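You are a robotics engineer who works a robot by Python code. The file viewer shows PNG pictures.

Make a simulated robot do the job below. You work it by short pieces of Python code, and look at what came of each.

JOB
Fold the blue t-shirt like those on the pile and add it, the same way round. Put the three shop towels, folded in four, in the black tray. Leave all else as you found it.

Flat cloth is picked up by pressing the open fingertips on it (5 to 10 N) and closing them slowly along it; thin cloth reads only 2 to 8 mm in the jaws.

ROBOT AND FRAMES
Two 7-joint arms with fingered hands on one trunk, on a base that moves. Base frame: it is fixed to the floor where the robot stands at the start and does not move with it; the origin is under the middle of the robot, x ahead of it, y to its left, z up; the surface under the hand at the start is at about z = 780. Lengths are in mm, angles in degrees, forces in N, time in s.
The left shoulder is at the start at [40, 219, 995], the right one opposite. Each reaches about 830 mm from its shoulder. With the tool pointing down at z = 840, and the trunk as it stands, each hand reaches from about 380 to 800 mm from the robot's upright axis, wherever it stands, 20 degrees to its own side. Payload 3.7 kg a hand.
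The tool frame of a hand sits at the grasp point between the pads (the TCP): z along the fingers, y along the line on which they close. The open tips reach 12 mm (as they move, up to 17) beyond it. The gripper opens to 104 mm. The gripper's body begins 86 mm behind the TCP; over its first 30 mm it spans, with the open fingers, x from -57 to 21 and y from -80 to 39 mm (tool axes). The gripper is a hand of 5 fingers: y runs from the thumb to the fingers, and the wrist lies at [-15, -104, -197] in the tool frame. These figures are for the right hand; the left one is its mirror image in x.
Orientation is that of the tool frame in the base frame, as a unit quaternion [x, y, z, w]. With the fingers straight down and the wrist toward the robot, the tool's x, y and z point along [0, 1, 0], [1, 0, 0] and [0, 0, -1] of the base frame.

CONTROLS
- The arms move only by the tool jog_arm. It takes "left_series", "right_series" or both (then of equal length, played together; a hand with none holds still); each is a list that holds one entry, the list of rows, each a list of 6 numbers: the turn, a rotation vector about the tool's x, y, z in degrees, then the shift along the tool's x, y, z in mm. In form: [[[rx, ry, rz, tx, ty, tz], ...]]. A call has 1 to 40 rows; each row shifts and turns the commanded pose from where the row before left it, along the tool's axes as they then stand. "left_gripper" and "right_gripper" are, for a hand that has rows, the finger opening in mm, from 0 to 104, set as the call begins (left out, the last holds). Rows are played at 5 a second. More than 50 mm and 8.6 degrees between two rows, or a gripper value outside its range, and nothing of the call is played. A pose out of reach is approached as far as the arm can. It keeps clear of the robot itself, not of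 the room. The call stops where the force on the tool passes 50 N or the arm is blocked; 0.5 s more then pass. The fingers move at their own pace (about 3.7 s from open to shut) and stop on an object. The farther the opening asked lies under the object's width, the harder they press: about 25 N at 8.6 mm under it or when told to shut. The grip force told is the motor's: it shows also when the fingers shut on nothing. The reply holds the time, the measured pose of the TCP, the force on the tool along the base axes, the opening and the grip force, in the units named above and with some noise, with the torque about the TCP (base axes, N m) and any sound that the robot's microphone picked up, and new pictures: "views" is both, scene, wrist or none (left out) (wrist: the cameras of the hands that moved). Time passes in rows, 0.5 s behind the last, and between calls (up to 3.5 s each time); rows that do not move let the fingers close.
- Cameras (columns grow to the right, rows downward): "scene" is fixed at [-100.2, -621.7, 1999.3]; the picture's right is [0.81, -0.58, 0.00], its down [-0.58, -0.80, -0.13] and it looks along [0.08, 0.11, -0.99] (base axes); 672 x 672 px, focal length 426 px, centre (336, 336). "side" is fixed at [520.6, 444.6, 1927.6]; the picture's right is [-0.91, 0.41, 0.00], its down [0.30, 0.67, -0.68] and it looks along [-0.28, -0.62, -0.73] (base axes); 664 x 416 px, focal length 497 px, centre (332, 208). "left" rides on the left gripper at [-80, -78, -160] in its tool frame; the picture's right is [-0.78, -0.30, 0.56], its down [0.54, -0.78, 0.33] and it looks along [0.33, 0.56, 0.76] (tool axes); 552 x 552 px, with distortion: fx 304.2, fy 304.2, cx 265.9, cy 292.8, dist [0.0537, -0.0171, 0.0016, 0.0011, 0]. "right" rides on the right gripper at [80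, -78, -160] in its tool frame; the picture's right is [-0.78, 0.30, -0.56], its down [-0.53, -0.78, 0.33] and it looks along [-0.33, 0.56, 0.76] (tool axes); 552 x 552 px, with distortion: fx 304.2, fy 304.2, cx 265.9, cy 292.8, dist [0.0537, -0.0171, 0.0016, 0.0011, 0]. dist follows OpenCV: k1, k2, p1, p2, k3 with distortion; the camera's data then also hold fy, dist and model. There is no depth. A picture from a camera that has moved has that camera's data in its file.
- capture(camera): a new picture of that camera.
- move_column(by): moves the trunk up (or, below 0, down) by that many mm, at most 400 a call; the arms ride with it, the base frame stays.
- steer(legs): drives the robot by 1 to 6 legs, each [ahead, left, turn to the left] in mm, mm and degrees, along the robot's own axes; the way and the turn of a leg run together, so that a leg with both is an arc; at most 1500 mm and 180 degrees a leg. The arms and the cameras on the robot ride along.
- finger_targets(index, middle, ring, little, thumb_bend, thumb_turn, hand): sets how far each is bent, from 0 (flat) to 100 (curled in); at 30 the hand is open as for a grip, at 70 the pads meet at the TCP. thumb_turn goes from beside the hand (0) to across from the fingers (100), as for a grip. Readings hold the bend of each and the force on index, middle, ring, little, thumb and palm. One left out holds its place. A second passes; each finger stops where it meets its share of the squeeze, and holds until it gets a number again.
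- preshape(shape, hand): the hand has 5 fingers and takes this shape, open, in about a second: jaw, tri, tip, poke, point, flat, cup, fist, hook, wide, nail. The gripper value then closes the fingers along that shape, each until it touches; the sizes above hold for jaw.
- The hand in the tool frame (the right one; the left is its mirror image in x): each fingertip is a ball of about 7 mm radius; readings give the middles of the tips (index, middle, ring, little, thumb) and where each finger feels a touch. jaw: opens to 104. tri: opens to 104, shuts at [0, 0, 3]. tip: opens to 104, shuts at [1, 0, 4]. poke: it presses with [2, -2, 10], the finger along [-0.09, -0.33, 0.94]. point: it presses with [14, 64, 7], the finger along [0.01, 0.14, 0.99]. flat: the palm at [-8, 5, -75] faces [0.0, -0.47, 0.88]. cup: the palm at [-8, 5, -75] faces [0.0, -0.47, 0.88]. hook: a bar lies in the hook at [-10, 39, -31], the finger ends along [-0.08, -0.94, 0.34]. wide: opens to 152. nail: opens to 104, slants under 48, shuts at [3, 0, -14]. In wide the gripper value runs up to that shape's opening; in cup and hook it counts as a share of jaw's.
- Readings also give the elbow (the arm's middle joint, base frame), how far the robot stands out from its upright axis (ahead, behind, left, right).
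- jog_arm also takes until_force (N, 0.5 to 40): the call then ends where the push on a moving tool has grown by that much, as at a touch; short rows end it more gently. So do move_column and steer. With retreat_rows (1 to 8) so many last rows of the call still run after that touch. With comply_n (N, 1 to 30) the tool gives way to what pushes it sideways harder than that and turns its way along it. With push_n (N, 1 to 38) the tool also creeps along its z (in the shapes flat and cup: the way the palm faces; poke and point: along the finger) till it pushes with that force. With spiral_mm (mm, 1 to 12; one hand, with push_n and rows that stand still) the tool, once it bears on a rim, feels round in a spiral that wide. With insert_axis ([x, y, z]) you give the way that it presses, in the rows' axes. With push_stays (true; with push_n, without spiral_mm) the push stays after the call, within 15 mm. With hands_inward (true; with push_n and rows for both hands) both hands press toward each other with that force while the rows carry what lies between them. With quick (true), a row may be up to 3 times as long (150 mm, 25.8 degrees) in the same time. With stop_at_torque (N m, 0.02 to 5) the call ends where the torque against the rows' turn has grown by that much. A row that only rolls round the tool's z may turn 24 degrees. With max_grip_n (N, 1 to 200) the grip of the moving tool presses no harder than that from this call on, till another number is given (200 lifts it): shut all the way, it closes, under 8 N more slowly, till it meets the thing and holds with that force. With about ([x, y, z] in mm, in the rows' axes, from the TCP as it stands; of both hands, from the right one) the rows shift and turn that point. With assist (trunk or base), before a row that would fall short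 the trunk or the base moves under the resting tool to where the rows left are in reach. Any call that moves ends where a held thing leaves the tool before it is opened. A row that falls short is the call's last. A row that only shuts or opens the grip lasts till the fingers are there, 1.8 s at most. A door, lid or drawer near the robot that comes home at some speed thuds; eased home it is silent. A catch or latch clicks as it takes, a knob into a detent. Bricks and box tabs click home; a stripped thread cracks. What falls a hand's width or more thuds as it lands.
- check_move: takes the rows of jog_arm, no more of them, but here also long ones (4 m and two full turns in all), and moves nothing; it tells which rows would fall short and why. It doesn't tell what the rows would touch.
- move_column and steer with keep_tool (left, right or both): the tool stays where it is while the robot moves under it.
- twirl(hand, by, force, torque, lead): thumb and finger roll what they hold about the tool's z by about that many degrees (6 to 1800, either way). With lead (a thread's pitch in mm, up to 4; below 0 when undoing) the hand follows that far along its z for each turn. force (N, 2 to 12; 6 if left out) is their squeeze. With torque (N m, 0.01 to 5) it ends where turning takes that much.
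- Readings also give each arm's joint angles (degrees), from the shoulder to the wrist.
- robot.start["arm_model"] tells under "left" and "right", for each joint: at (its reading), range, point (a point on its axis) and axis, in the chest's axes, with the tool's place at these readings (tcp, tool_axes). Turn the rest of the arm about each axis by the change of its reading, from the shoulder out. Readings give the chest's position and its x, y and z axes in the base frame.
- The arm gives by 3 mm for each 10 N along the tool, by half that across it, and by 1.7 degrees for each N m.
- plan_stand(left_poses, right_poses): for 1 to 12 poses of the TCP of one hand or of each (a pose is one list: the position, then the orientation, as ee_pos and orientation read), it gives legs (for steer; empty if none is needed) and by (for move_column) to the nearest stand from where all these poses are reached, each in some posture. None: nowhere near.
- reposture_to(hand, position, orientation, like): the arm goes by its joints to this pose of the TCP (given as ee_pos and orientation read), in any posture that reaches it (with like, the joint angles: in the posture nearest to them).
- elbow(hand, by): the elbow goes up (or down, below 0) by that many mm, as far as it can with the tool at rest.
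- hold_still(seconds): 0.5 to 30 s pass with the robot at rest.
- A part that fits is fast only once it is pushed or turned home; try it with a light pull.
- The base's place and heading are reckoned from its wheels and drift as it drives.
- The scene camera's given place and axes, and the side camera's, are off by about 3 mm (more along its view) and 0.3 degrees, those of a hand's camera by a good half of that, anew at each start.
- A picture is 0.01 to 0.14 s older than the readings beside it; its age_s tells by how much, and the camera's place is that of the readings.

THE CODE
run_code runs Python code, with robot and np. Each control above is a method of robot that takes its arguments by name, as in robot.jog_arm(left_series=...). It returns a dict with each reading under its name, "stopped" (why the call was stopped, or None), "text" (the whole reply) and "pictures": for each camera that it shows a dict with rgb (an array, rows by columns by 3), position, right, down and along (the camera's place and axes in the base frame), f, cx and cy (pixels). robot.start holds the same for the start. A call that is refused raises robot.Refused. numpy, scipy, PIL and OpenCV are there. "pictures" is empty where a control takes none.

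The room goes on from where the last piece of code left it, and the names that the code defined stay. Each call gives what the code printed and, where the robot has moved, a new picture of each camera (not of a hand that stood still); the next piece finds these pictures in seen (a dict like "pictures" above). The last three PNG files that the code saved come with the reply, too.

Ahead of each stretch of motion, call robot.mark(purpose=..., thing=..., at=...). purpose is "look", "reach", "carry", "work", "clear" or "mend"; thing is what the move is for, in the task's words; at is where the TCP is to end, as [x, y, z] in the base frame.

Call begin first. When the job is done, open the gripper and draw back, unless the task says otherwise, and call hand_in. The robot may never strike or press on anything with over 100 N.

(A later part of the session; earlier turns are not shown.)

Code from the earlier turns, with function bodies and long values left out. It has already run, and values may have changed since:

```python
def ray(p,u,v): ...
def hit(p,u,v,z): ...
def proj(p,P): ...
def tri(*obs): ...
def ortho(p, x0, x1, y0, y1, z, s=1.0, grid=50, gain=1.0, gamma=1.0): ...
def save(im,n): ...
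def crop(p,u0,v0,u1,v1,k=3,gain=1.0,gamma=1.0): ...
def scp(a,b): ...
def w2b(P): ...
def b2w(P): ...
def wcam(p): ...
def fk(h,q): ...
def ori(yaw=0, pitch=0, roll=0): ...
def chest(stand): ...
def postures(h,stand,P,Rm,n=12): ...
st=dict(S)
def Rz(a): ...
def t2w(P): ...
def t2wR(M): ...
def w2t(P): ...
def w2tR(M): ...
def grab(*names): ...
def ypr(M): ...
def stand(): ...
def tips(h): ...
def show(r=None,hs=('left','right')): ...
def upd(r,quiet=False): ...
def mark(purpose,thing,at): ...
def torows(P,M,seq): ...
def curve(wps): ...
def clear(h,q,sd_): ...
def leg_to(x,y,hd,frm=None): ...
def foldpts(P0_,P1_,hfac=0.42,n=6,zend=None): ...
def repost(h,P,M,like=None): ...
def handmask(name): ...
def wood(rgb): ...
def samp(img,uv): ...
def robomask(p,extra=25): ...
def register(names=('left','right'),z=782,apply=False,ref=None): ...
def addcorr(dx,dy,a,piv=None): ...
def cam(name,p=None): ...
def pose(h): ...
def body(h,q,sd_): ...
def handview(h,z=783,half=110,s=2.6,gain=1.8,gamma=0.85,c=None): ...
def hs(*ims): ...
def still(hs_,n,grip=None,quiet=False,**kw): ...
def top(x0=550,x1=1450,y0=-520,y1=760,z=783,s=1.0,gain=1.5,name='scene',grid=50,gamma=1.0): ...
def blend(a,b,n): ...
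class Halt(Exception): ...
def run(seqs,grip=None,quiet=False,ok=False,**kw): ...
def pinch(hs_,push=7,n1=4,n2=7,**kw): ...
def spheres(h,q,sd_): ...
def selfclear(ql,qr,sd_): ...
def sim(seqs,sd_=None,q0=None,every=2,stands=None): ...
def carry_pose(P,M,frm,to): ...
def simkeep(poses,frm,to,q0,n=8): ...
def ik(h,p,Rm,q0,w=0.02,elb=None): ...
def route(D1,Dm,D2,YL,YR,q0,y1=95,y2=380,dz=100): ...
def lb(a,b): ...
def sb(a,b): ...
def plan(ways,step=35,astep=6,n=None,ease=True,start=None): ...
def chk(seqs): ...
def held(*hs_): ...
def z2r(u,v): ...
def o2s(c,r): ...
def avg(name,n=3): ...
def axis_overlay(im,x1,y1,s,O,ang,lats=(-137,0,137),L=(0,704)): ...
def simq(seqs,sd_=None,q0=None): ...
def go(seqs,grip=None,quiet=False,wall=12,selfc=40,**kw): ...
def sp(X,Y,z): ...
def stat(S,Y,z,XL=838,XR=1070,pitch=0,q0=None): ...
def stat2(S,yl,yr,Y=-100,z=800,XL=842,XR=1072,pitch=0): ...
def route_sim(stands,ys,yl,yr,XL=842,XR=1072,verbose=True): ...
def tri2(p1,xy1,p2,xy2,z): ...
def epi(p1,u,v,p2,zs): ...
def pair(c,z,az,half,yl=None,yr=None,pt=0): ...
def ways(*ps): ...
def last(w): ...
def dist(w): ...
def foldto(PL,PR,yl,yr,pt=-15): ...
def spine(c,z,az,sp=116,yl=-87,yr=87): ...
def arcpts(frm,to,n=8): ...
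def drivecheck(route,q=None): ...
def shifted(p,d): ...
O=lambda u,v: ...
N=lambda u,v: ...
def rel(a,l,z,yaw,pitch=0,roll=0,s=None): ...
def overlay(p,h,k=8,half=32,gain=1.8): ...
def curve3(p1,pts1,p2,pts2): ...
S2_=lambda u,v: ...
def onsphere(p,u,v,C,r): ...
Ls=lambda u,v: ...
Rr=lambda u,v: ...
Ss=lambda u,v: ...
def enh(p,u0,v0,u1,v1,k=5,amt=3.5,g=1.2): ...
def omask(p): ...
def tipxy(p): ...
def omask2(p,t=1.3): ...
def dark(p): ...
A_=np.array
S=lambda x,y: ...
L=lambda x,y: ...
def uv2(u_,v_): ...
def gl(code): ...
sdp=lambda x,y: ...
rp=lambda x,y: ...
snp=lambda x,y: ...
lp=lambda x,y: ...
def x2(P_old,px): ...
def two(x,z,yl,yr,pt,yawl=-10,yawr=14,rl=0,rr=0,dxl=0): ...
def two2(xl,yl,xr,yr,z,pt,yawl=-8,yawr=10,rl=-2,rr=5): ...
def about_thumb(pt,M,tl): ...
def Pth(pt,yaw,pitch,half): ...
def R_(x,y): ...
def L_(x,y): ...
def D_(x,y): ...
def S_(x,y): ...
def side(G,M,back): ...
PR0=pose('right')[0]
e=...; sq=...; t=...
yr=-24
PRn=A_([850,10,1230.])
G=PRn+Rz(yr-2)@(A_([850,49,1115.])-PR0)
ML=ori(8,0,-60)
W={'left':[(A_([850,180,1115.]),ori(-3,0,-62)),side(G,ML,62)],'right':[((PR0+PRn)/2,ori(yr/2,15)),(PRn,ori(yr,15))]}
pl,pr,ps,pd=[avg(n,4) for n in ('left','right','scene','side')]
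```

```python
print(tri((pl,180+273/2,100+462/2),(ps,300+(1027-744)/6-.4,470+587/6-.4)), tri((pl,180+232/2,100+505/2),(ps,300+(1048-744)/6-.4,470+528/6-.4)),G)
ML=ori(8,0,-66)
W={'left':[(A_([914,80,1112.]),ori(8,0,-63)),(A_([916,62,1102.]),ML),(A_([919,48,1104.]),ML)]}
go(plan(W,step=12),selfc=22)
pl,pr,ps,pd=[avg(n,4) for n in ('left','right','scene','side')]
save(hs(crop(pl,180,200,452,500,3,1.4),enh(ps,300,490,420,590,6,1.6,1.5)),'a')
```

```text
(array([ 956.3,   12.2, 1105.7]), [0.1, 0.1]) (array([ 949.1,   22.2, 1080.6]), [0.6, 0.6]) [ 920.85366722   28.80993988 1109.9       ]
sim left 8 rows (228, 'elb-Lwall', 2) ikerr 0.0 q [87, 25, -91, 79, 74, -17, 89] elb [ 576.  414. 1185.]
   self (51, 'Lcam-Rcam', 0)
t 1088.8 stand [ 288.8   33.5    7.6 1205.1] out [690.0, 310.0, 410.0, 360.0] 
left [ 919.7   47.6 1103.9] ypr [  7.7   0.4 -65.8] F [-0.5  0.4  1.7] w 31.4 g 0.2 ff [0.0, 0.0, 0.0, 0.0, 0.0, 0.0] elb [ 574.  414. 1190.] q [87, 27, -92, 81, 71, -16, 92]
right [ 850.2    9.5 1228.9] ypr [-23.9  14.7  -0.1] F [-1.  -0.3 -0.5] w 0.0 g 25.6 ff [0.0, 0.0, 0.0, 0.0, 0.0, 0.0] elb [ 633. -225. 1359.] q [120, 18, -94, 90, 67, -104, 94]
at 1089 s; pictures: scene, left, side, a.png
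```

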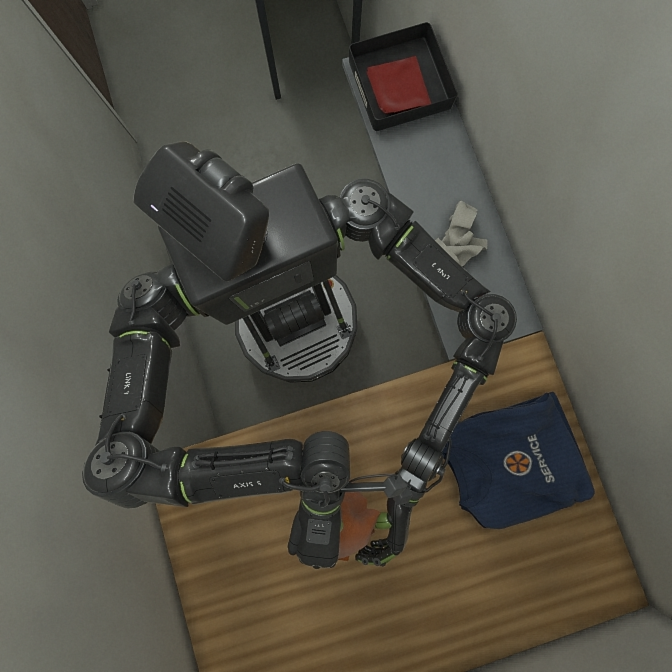

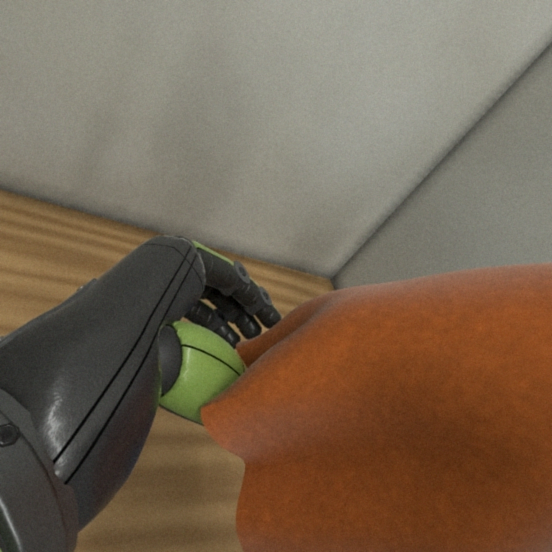

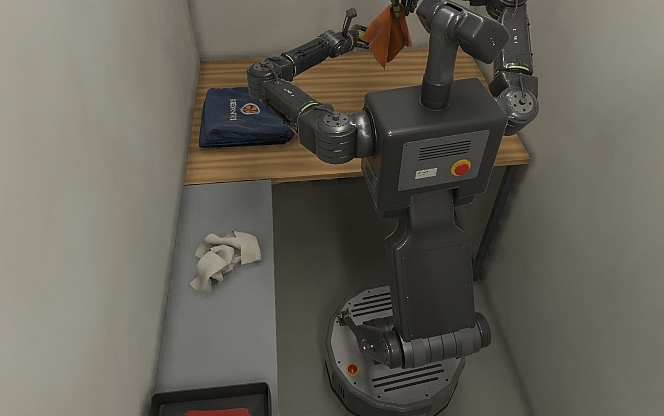

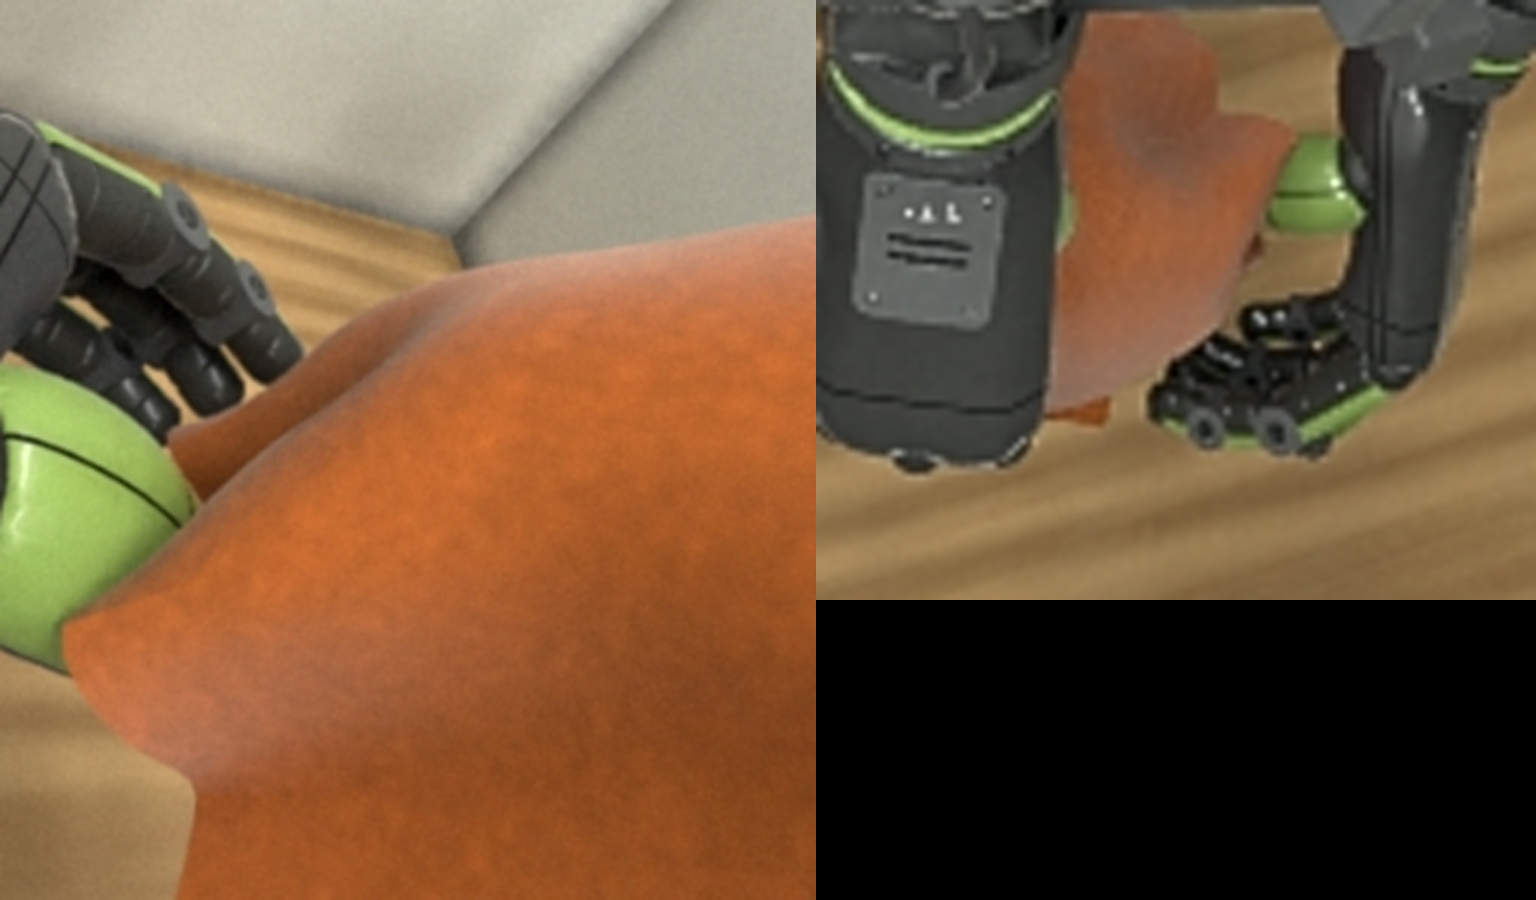

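```python
print(hit(ps,300+(1105-816)/6-.4,490+422/6-.4,1105))
W={'left':[(A_([926,24,1110.]),ML)]}
go(plan(W,step=9),selfc=22,quiet=True)
pl,ps=[avg(n,3) for n in ('left','scene')]
save(hs(crop(pl,180,200,452,500,3,1.4),enh(ps,300,490,420,590,6,1.6,1.5)),'a')
```

```text
[ 943.71496447   18.31771963 1105.        ]
at 1091 s; pictures: scene, left, side, a.png
```

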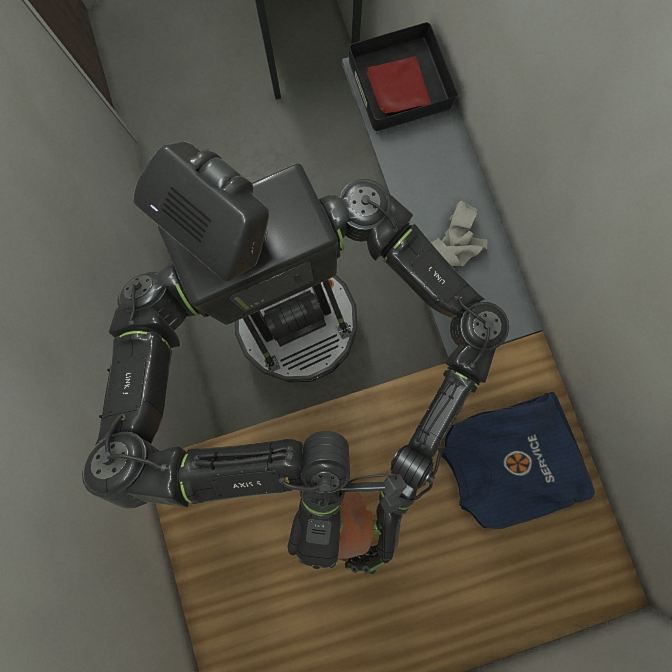

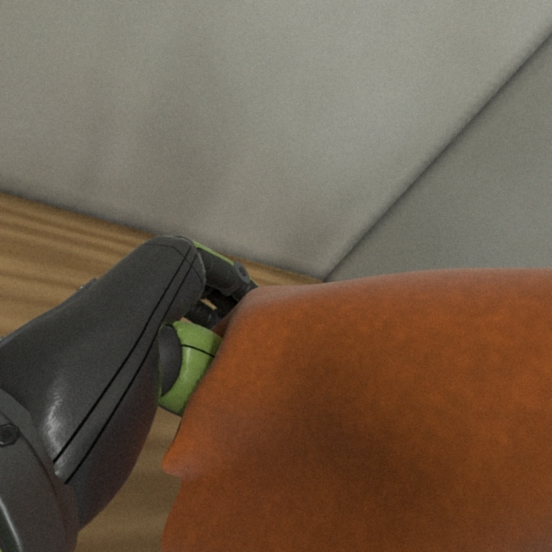

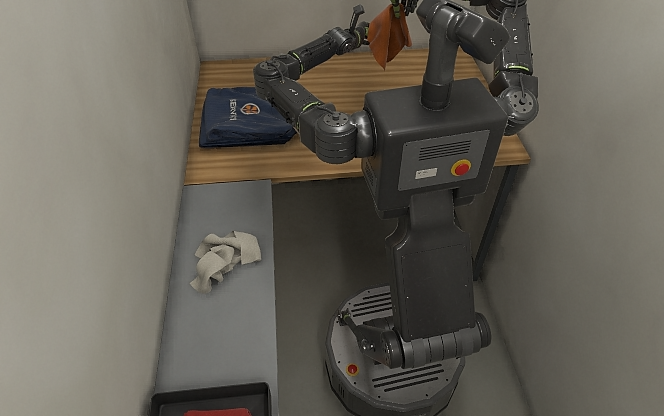

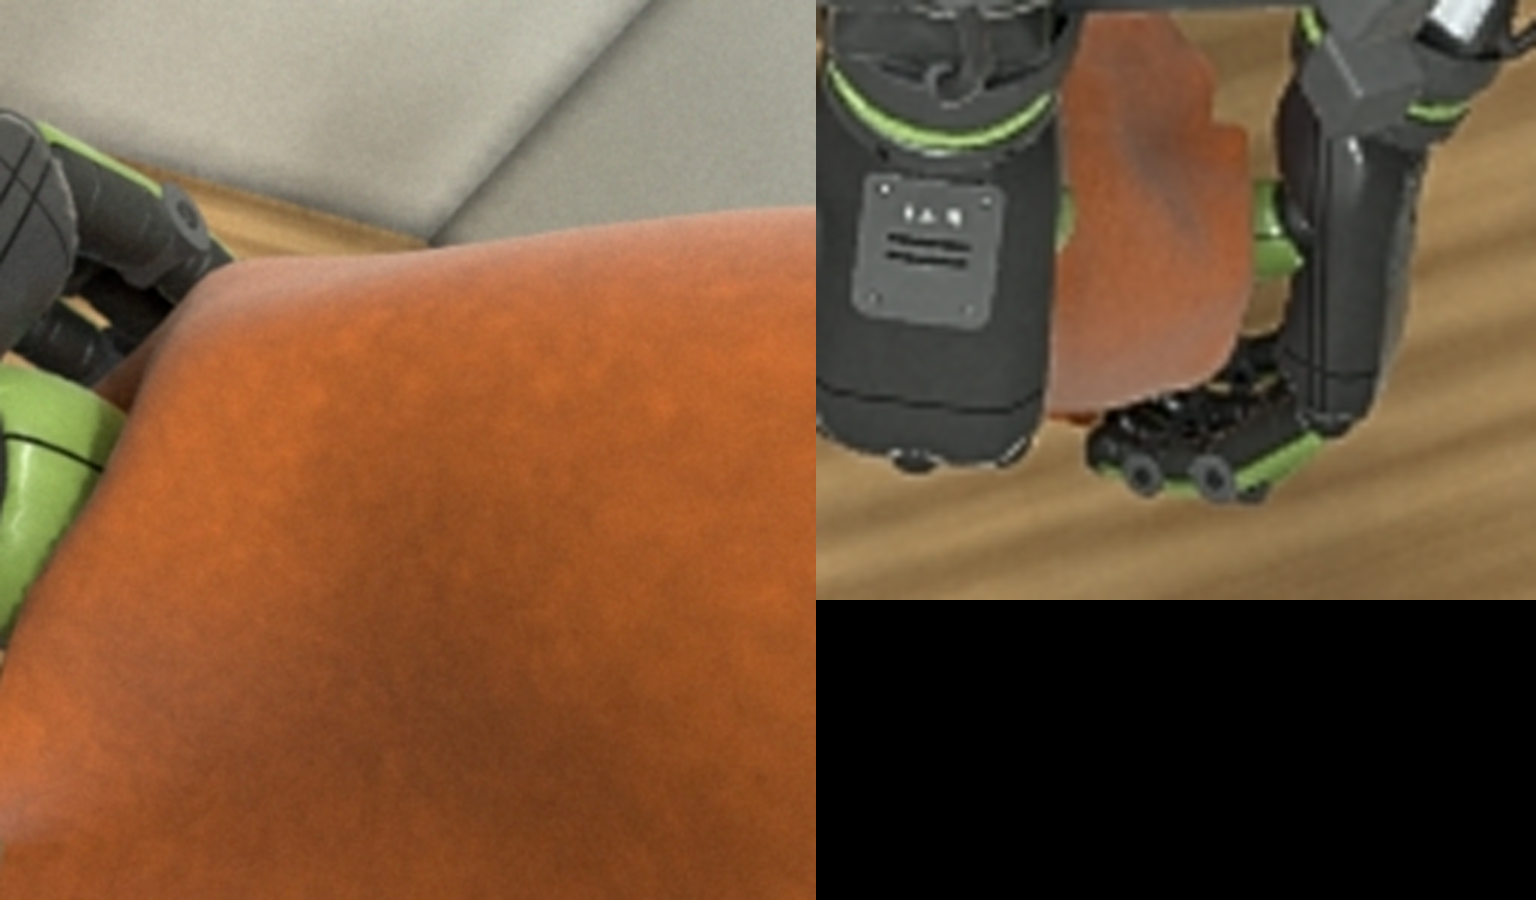

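```python
still(['left'],7,{'left':0},quiet=True);print(st['left_grip_force'],st['left_fingertips'])
if held('left'):
    W={'left':[(A_([925,50,1125.]),ori(2,0,-55)),(A_([915,95,1165.]),ori(-15,0,-35))]}
    go(plan(W,step=16),selfc=22)
pl,ps=[avg(n,3) for n in ('left','scene')]
save(hs(crop(pl,140,200,452,500,3,1.4),enh(ps,300,490,440,590,6,1.6,1.5)),'a')
```

```text
25.2 [[-7.2, 1.9, 3.4], [7.4, 4.1, 4.6], [26.6, 0.5, 0.2], [42.2, 2.0, -11.9], [-1.0, -6.6, 4.8]]
sim left 9 rows (266, 'elb-Lwall', 2) ikerr 0.0 q [96, 16, -78, 54, 105, -59, 25] elb [ 595.  368. 1243.]
   self (28, 'Lcam-Rcam', 8)
t 1096.9 stand [ 288.8   33.5    7.6 1201.7] out [700.0, 310.0, 370.0, 360.0] 
left [ 914.3   95.2 1164.8] ypr [-15.1   0.1 -34.9] F [-0.8  0.1  0.6] w 0.0 g 24.8 ff [0.0, 0.0, 0.0, 0.1, 0.1, 0.0] elb [ 591.  373. 1254.] q [99, 18, -83, 57, 110, -57, 25]
right [ 850.3    9.4 1229. ] ypr [-23.9  14.6   0. ] F [-1.  -0.4 -0.7] w 0.0 g 25.1 ff [0.1, 0.1, 0.0, 0.0, 0.1, 0.0] elb [ 632. -225. 1358.] q [121, 18, -94, 90, 67, -104, 94]
at 1099 s; pictures: scene, left, side, a.png
```

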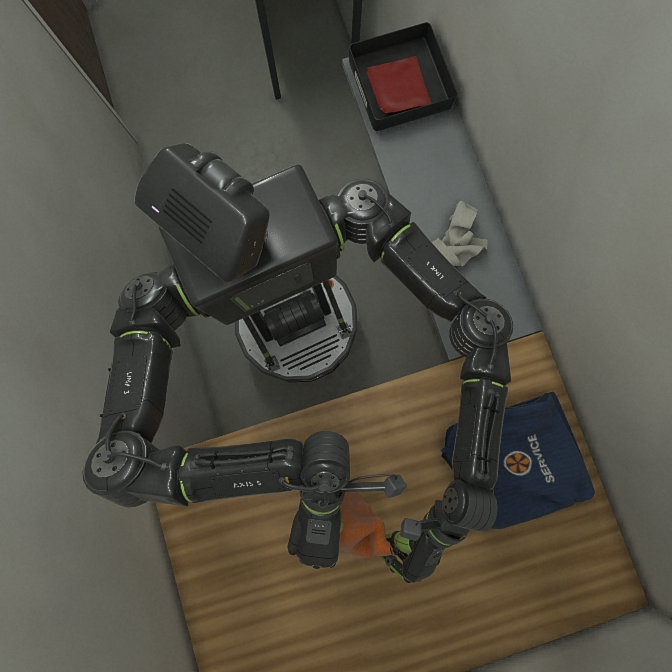

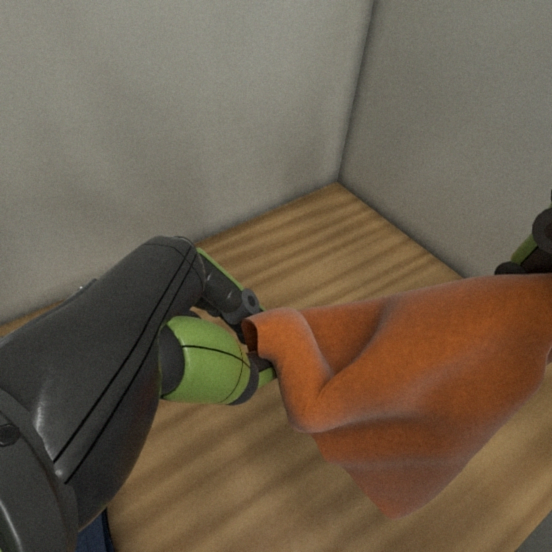

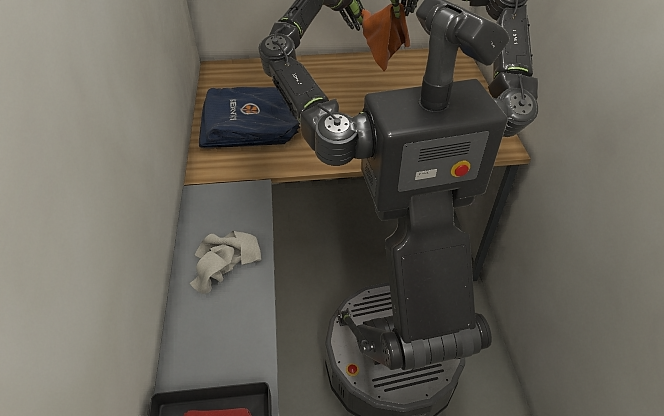

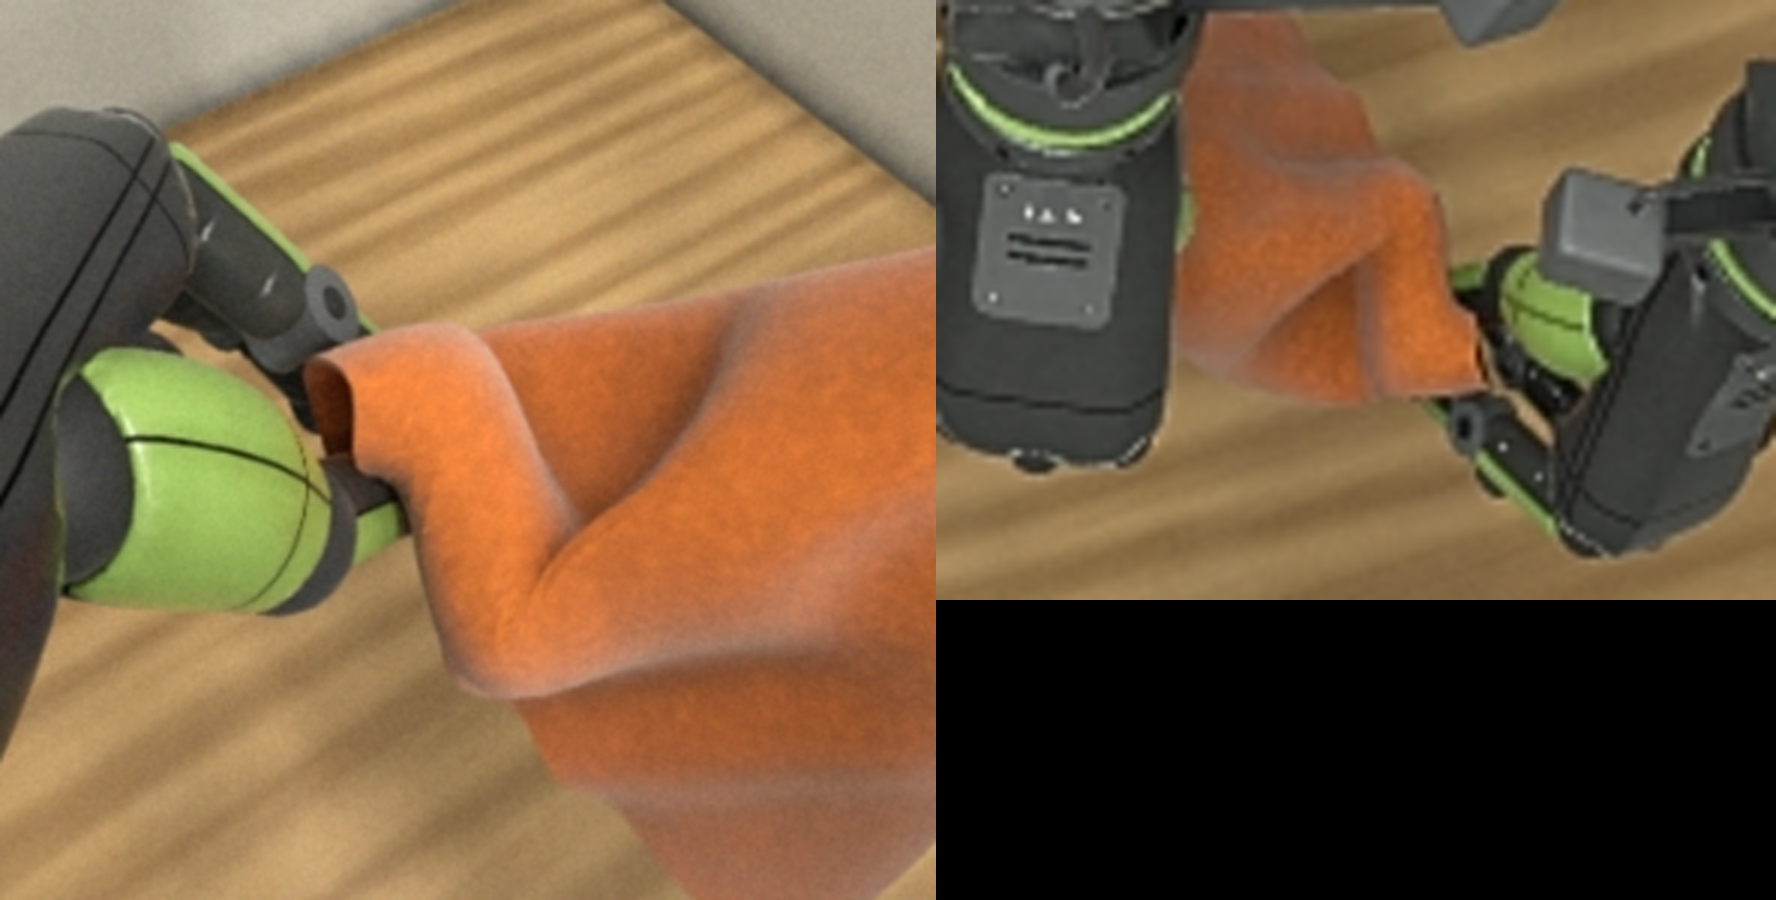

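```python
still(['right'],3,{'right':30},quiet=True)
W={'left':[(A_([890,150,1215.]),ori(-30,0,-15)),(A_([810,200,1270.]),ori(-60,0,5))],
   'right':[(A_([845,-25,1250.]),ori(-12,15)),(A_([800,-75,1160.]),ori(15,8,25)),(A_([760,-60,1040.]),ori(25,0,50))]}
sq=plan(W,step=26)
mark('mend','orange shop towel',[810,200,1270])
go(sq,selfc=20)
robot.hold_still(seconds=0.8)
pl,pr,ps,pd=[avg(n,4) for n in ('left','right','scene','side')]
save(hs(crop(pr,0,0,552,552,2,1.5),enh(pd,290,0,400,140,7,1.6,1.5)),'a')
```

```text
Traceback (most recent call last):
  File "code369", line 4, in <module>
    sq=plan(W,step=26)
  File "code68", line 4, in plan
    sq=_plan(ways,step,astep,n,ease,start)
  File "code7", line 53, in plan
    seg=np.max([np.maximum(np.linalg.norm(np.diff(Ps,axis=0),axis=1)/step,np.degrees((Rs[:-1].inv()*Rs[1:]).magnitude())/astep) for Ps,Rs in W.values()],axis=0)+1e-3
        ~~~~~~^^^^^^^^^^^^^^^^^^^^^^^^^^^^^^^^^^^^^^^^^^^^^^^^^^^^^^^^^^^^^^^^^^^^^^^^^^^^^^^^^^^^^^^^^^^^^^^^^^^^^^^^^^^^^^^^^^^^^^^^^^^^^^^^^^^^^^^^^^^^^^^^^^
ValueError: setting an array element with a sequence. The requested array has an inhomogeneous shape after 1 dimensions. The detected shape was (2,) + inhomogeneous part.
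at 1104 s; pictures: scene, right, side
```

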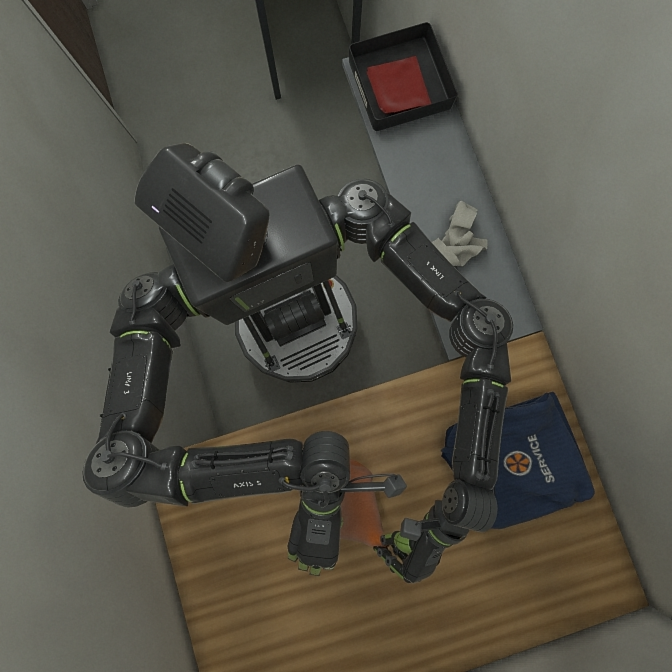

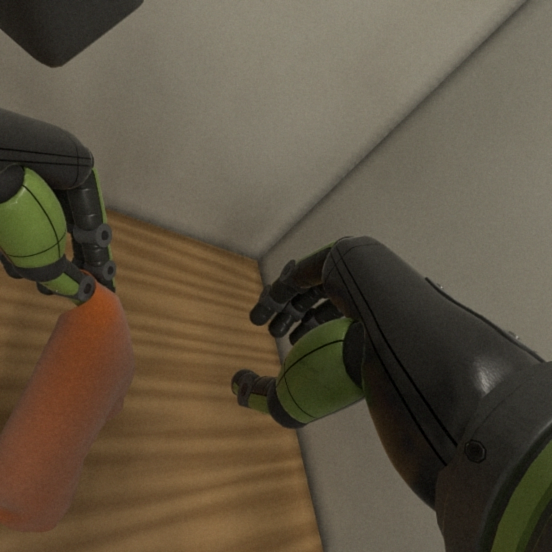

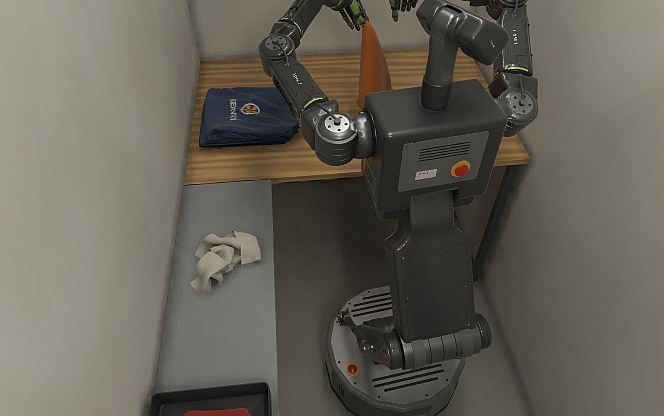

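```python
W={'left':[(A_([890,135,1205.]),ori(-28,0,-20)),(A_([850,180,1245.]),ori(-45,0,-8)),(A_([810,205,1265.]),ori(-60,0,0))],
   'right':[(A_([840,-30,1215.]),ori(-10,14,5)),(A_([800,-70,1140.]),ori(12,8,28)),(A_([760,-40,1040.]),ori(25,0,50))]}
sq=plan(W,step=26)
mark('mend','orange shop towel',[810,205,1265])
go(sq,selfc=20)
upd(robot.hold_still(seconds=0.8),True)
pl,pr,ps,pd=[avg(n,4) for n in ('left','right','scene','side')]
save(hs(crop(pr,0,0,552,552,2,1.5),enh(pd,290,0,400,140,7,1.6,1.5)),'a')
```

```text
sim left 17 rows (239, 'elb-Lwall', 16) ikerr 0.0 q [112, 27, -77, 63, 114, -86, -24] elb [ 548.  419. 1315.]
sim right 17 rows (-32, 'elb-Rwall', 12) ikerr 0.0 q [86, 67, -95, 110, 121, -30, 21] elb [ 534. -440. 1193.]
   self (23, 'Lcam-Rcam', 0)
Traceback (most recent call last):
  File "code370", line 5, in <module>
    go(sq,selfc=20)
    ~~^^^^^^^^^^^^^
  File "code121", line 11, in go
    if c<wall or s_<selfc or e>1.5: raise Halt('predicted too tight')
                                    ^^^^^^^^^^^^^^^^^^^^^^^^^^^^^^^^^
Halt: predicted too tight
at 1104 s; pictures: none, as the robot has not moved
```

```python
WL=[(A_([895,150,1205.]),ori(-28,0,-20)),(A_([865,205,1245.]),ori(-45,0,-8)),(A_([830,235,1265.]),ori(-60,0,0))]
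for WR in ([(A_([840,-10,1190.]),ori(-14,18,10)),(A_([810,0,1100.]),ori(0,12,30)),(A_([790,70,1010.]),ori(15,0,50))],
           [(A_([850,-10,1190.]),ori(-14,18,10)),(A_([830,10,1100.]),ori(0,15,30)),(A_([800,80,1010.]),ori(25,0,50))],
           [(A_([850,-10,1190.]),ori(-18,22,10)),(A_([830,10,1100.]),ori(-5,25,30)),(A_([790,70,1020.]),ori(10,15,50))]):
    sq=plan({'left':WL,'right':WR},step=26);q,t,c,s_,e=simq(sq);print(t)
```

```text
sim left 16 rows (246, 'elb-Lwall', 15) ikerr 0.0 q [112, 26, -77, 54, 114, -89, -31] elb [ 552.  413. 1315.]
sim right 16 rows (21, 'elb-Rwall', 10) ikerr 0.0 q [97, 47, -114, 109, 56, -14, 99] elb [ 614. -362. 1223.]
   self (24, 'Lcam-Rcam', 0)

sim left 18 rows (246, 'elb-Lwall', 17) ikerr 0.0 q [112, 26, -77, 54, 114, -89, -31] elb [ 552.  413. 1315.]
sim right 18 rows (34, 'elb-Rwall', 12) ikerr 0.0 q [84, 45, -96, 98, 104, -23, 40] elb [ 620. -353. 1177.]
   self (23, 'Lcam-Rcam', 0)

sim left 16 rows (246, 'elb-Lwall', 15) ikerr 0.0 q [112, 26, -77, 54, 114, -89, -31] elb [ 552.  413. 1315.]
sim right 16 rows (43, 'elb-Rwall', 14) ikerr 0.0 q [90, 47, -108, 122, 8, -41, 144] elb [ 613. -365. 1196.]
   self (23, 'Lcam-Rcam', 0)
at 1104 s; pictures: none, as the robot has not moved
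```

```python
WR=[(A_([850,-10,1190.]),ori(-14,18,10)),(A_([830,10,1100.]),ori(0,15,30)),(A_([800,70,1000.]),ori(25,0,50))]
go(plan({'left':WL,'right':WR},step=26),selfc=20)
upd(robot.hold_still(seconds=0.8),True)
pl,pr,ps,pd=[avg(n,4) for n in ('left','right','scene','side')]
save(hs(crop(pr,0,0,552,552,2,1.5),enh(pd,280,0,390,140,7,1.6,1.5)),'a')
```

```text
sim left 18 rows (246, 'elb-Lwall', 17) ikerr 0.0 q [112, 26, -77, 54, 114, -89, -31] elb [ 552.  413. 1315.]
sim right 18 rows (32, 'elb-Rwall', 12) ikerr 0.0 q [82, 46, -96, 98, 106, -23, 37] elb [ 615. -359. 1170.]
   self (23, 'Lcam-Rcam', 0)
t 1112.9 stand [ 288.8   33.5    7.6 1200.7] out [630.0, 320.0, 420.0, 500.0] 
left [ 830.1  234.3 1264.9] ypr [-59.9  -0.1  -0.1] F [ 0.4 -0.3  0.2] w 0.0 g 25.0 ff [0.0, 0.1, 0.0, 0.1, 0.0, 0.0] elb [ 550.  413. 1315.] q [112, 27, -76, 55, 114, -89, -30]
right [ 800.9   68.9 1000.4] ypr [25.1  0.4 49.7] F [-0.9 -0.5 -0.7] w 30.0 g 0.0 ff [0.0, 0.1, 0.0, 0.0, 0.0, 0.0] elb [ 619. -362. 1183.] q [86, 46, -100, 100, 105, -20, 40]
at 1114 s; pictures: scene, right, left, side, a.png
```

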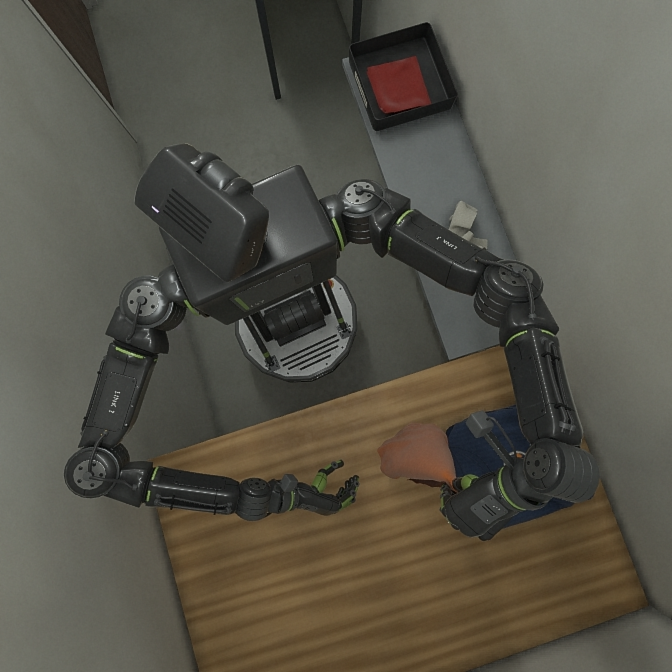

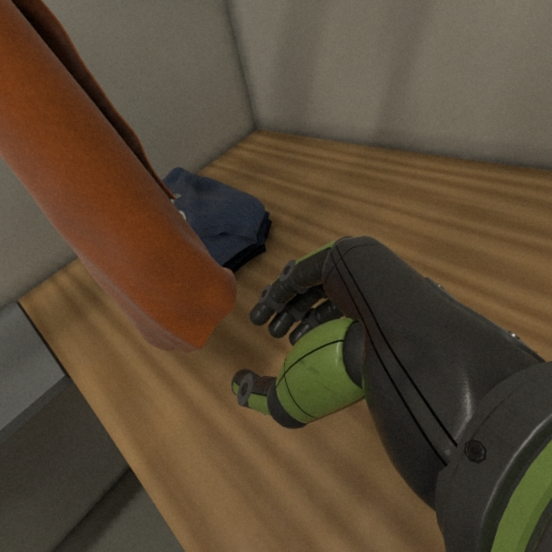

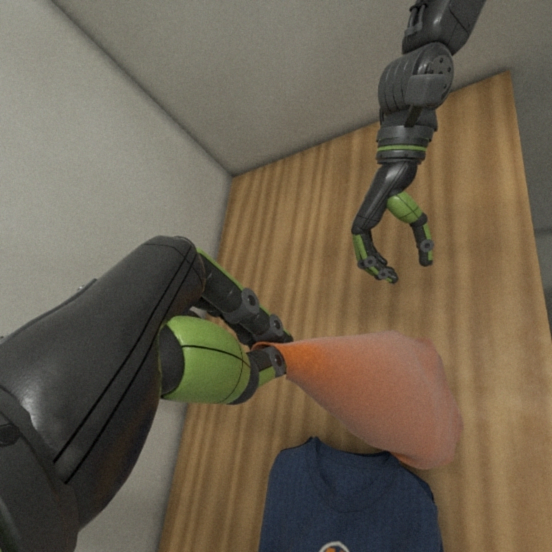

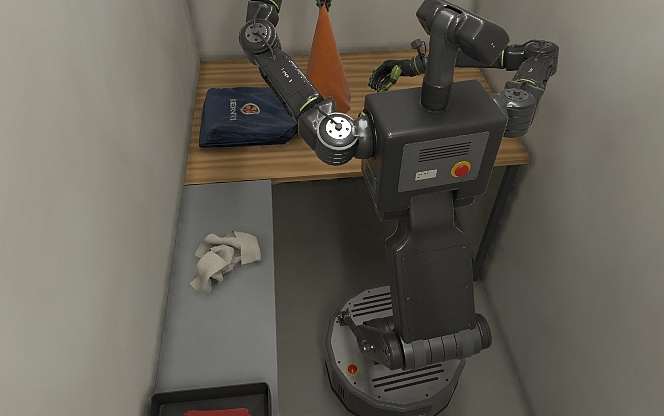

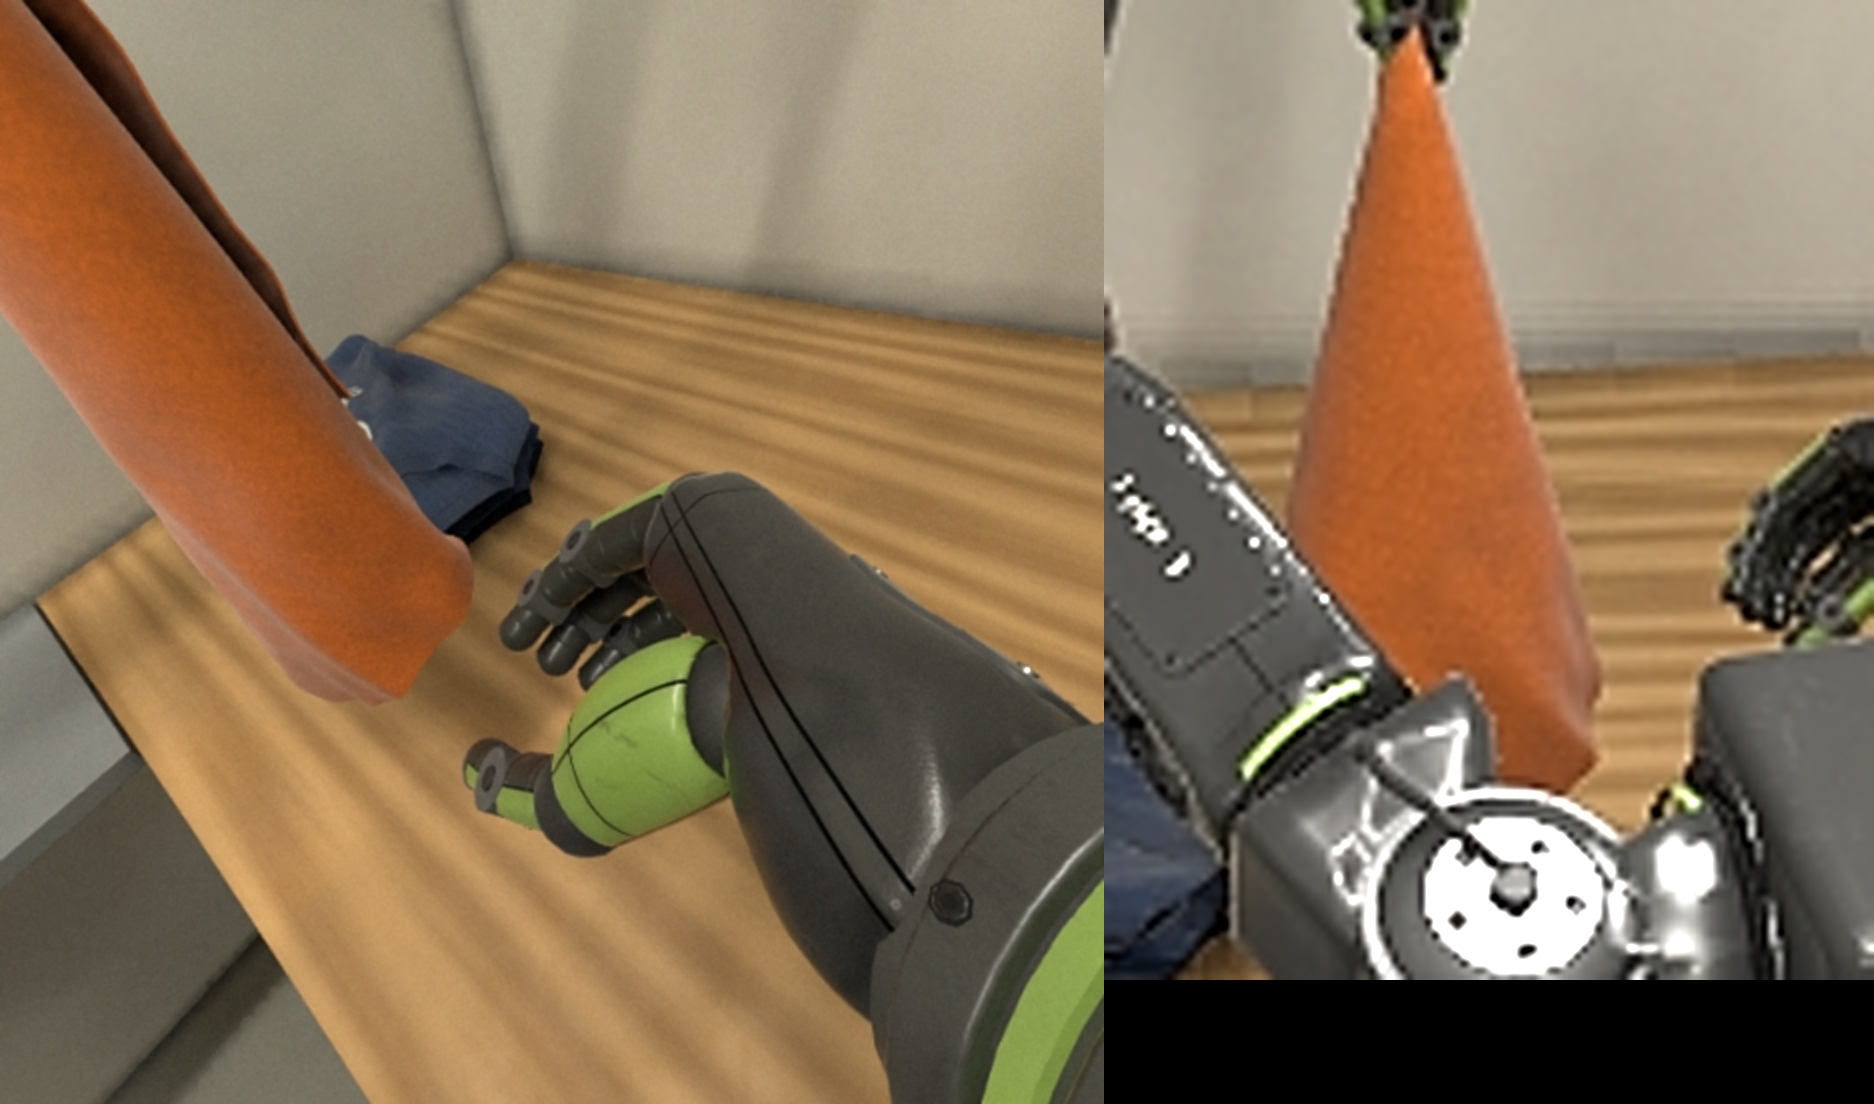

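```python
W={'left':[(A_([820,228,1265.]),ori(-95,0,0)),(A_([805,215,1265.]),ori(-130,0,0))]}
go(plan(W,step=26,astep=6),selfc=20)
upd(robot.hold_still(seconds=1.0),True)
pl,pr,ps,pd=[avg(n,4) for n in ('left','right','scene','side')]
save(hs(crop(pr,0,0,400,460,2,1.6),enh(ps,370,410,480,520,7,1.6,1.5)),'a')
```

```text
sim left 15 rows (250, 'elb-Lwall', 0) ikerr 40.5 q [122, 9, -120, 32, 163, -114, -105] elb [ 565.  324. 1361.]
   self (161, 'Lelb-head', 8)
Traceback (most recent call last):
  File "code373", line 2, in <module>
    go(plan(W,step=26,astep=6),selfc=20)
    ~~^^^^^^^^^^^^^^^^^^^^^^^^^^^^^^^^^^
  File "code121", line 11, in go
    if c<wall or s_<selfc or e>1.5: raise Halt('predicted too tight')
                                    ^^^^^^^^^^^^^^^^^^^^^^^^^^^^^^^^^
Halt: predicted too tight
at 1114 s; pictures: none, as the robot has not moved
```

```python
for P,y,p in [((780,215,1215),-115,0),((780,215,1215),-130,0),((760,200,1215),-130,0),((760,200,1215),-130,15),((740,180,1215),-145,15),((780,200,1230),-130,20)]:
    W={'left':[(A_(P,float),ori(y,p,0))]}
    q,t,c,s_,e=simq(plan(W,step=26));print(P,y,p,t)
```

```text
(780, 215, 1215) -115 0 sim left 12 rows (247, 'elb-Lwall', 0) ikerr 0.0 q [113, 18, -95, 43, 142, -107, -84] elb [ 570.  373. 1319.]
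   self (172, 'Llf-Rcam', 11)

(780, 215, 1215) -130 0 sim left 15 rows (248, 'elb-Lwall', 0) ikerr 5.0 q [119, 9, -122, 34, 163, -114, -106] elb [ 572.  329. 1346.]
   self (162, 'Llf-Rcam', 14)

(760, 200, 1215) -130 0 sim left 15 rows (247, 'elb-Lwall', 0) ikerr 0.1 q [113, 15, -95, 44, 144, -114, -93] elb [ 575.  357. 1322.]
   self (148, 'Llf-Rcam', 14)

(760, 200, 1215) -130 15 sim left 15 rows (246, 'elb-Lwall', 0) ikerr 13.1 q [112, 16, -105, 40, 163, -114, -97] elb [ 576.  364. 1314.]
   self (155, 'Llf-Rcam', 14)

(740, 180, 1215) -145 15 sim left 18 rows (247, 'elb-Lwall', 0) ikerr 33.0 q [114, 15, -106, 50, 163, -114, -103] elb [ 574.  361. 1323.]
   self (129, 'Llf-Rcam', 17)

(780, 200, 1230) -130 20 sim left 15 rows (247, 'elb-Lwall', 0) ikerr 36.6 q [110, 16, -100, 38, 163, -114, -94] elb [ 580.  364. 1304.]
   self (161, 'Llf-Rcam', 14)
at 1114 s; pictures: none, as the robot has not moved
```

```python
W={'left':[(A_([780,215,1225.]),ori(-122,-10,0))]}
go(plan(W,step=26,astep=6),selfc=20)
upd(robot.hold_still(seconds=1.0),True)
pl,pr,ps,pd=[avg(n,4) for n in ('left','right','scene','side')]
save(hs(crop(pr,0,0,400,460,2,1.6),enh(ps,350,390,480,520,6,1.6,1.5)),'a')
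```

```text
sim left 14 rows (249, 'elb-Lwall', 0) ikerr 0.0 q [119, 14, -104, 43, 143, -109, -91] elb [ 565.  350. 1349.]
   self (164, 'Llf-Rcam', 13)
t 1117.4 stand [ 288.8   33.5    7.6 1201.2] out [630.0, 320.0, 360.0, 500.0] 
left [ 780.6  214.5 1225.7] ypr [-1.22e+02 -9.90e+00  1.00e-01] F [ 0.7  0.1 -0.2] w 0.0 g 25.3 ff [0.1, 0.0, 0.0, 0.1, 0.0, 0.0] elb [ 578.  357. 1315.] q [111, 16, -80, 46, 124, -115, -84]
right [ 800.4   68.9 1000.1] ypr [25.1  0.4 49.7] F [-0.8 -0.7 -0.5] w 30.0 g 0.0 ff [0.1, 0.0, 0.1, 0.1, 0.0, 0.0] elb [ 619. -362. 1183.] q [86, 46, -100, 100, 105, -20, 40]
at 1122 s; pictures: scene, left, side, a.png
```

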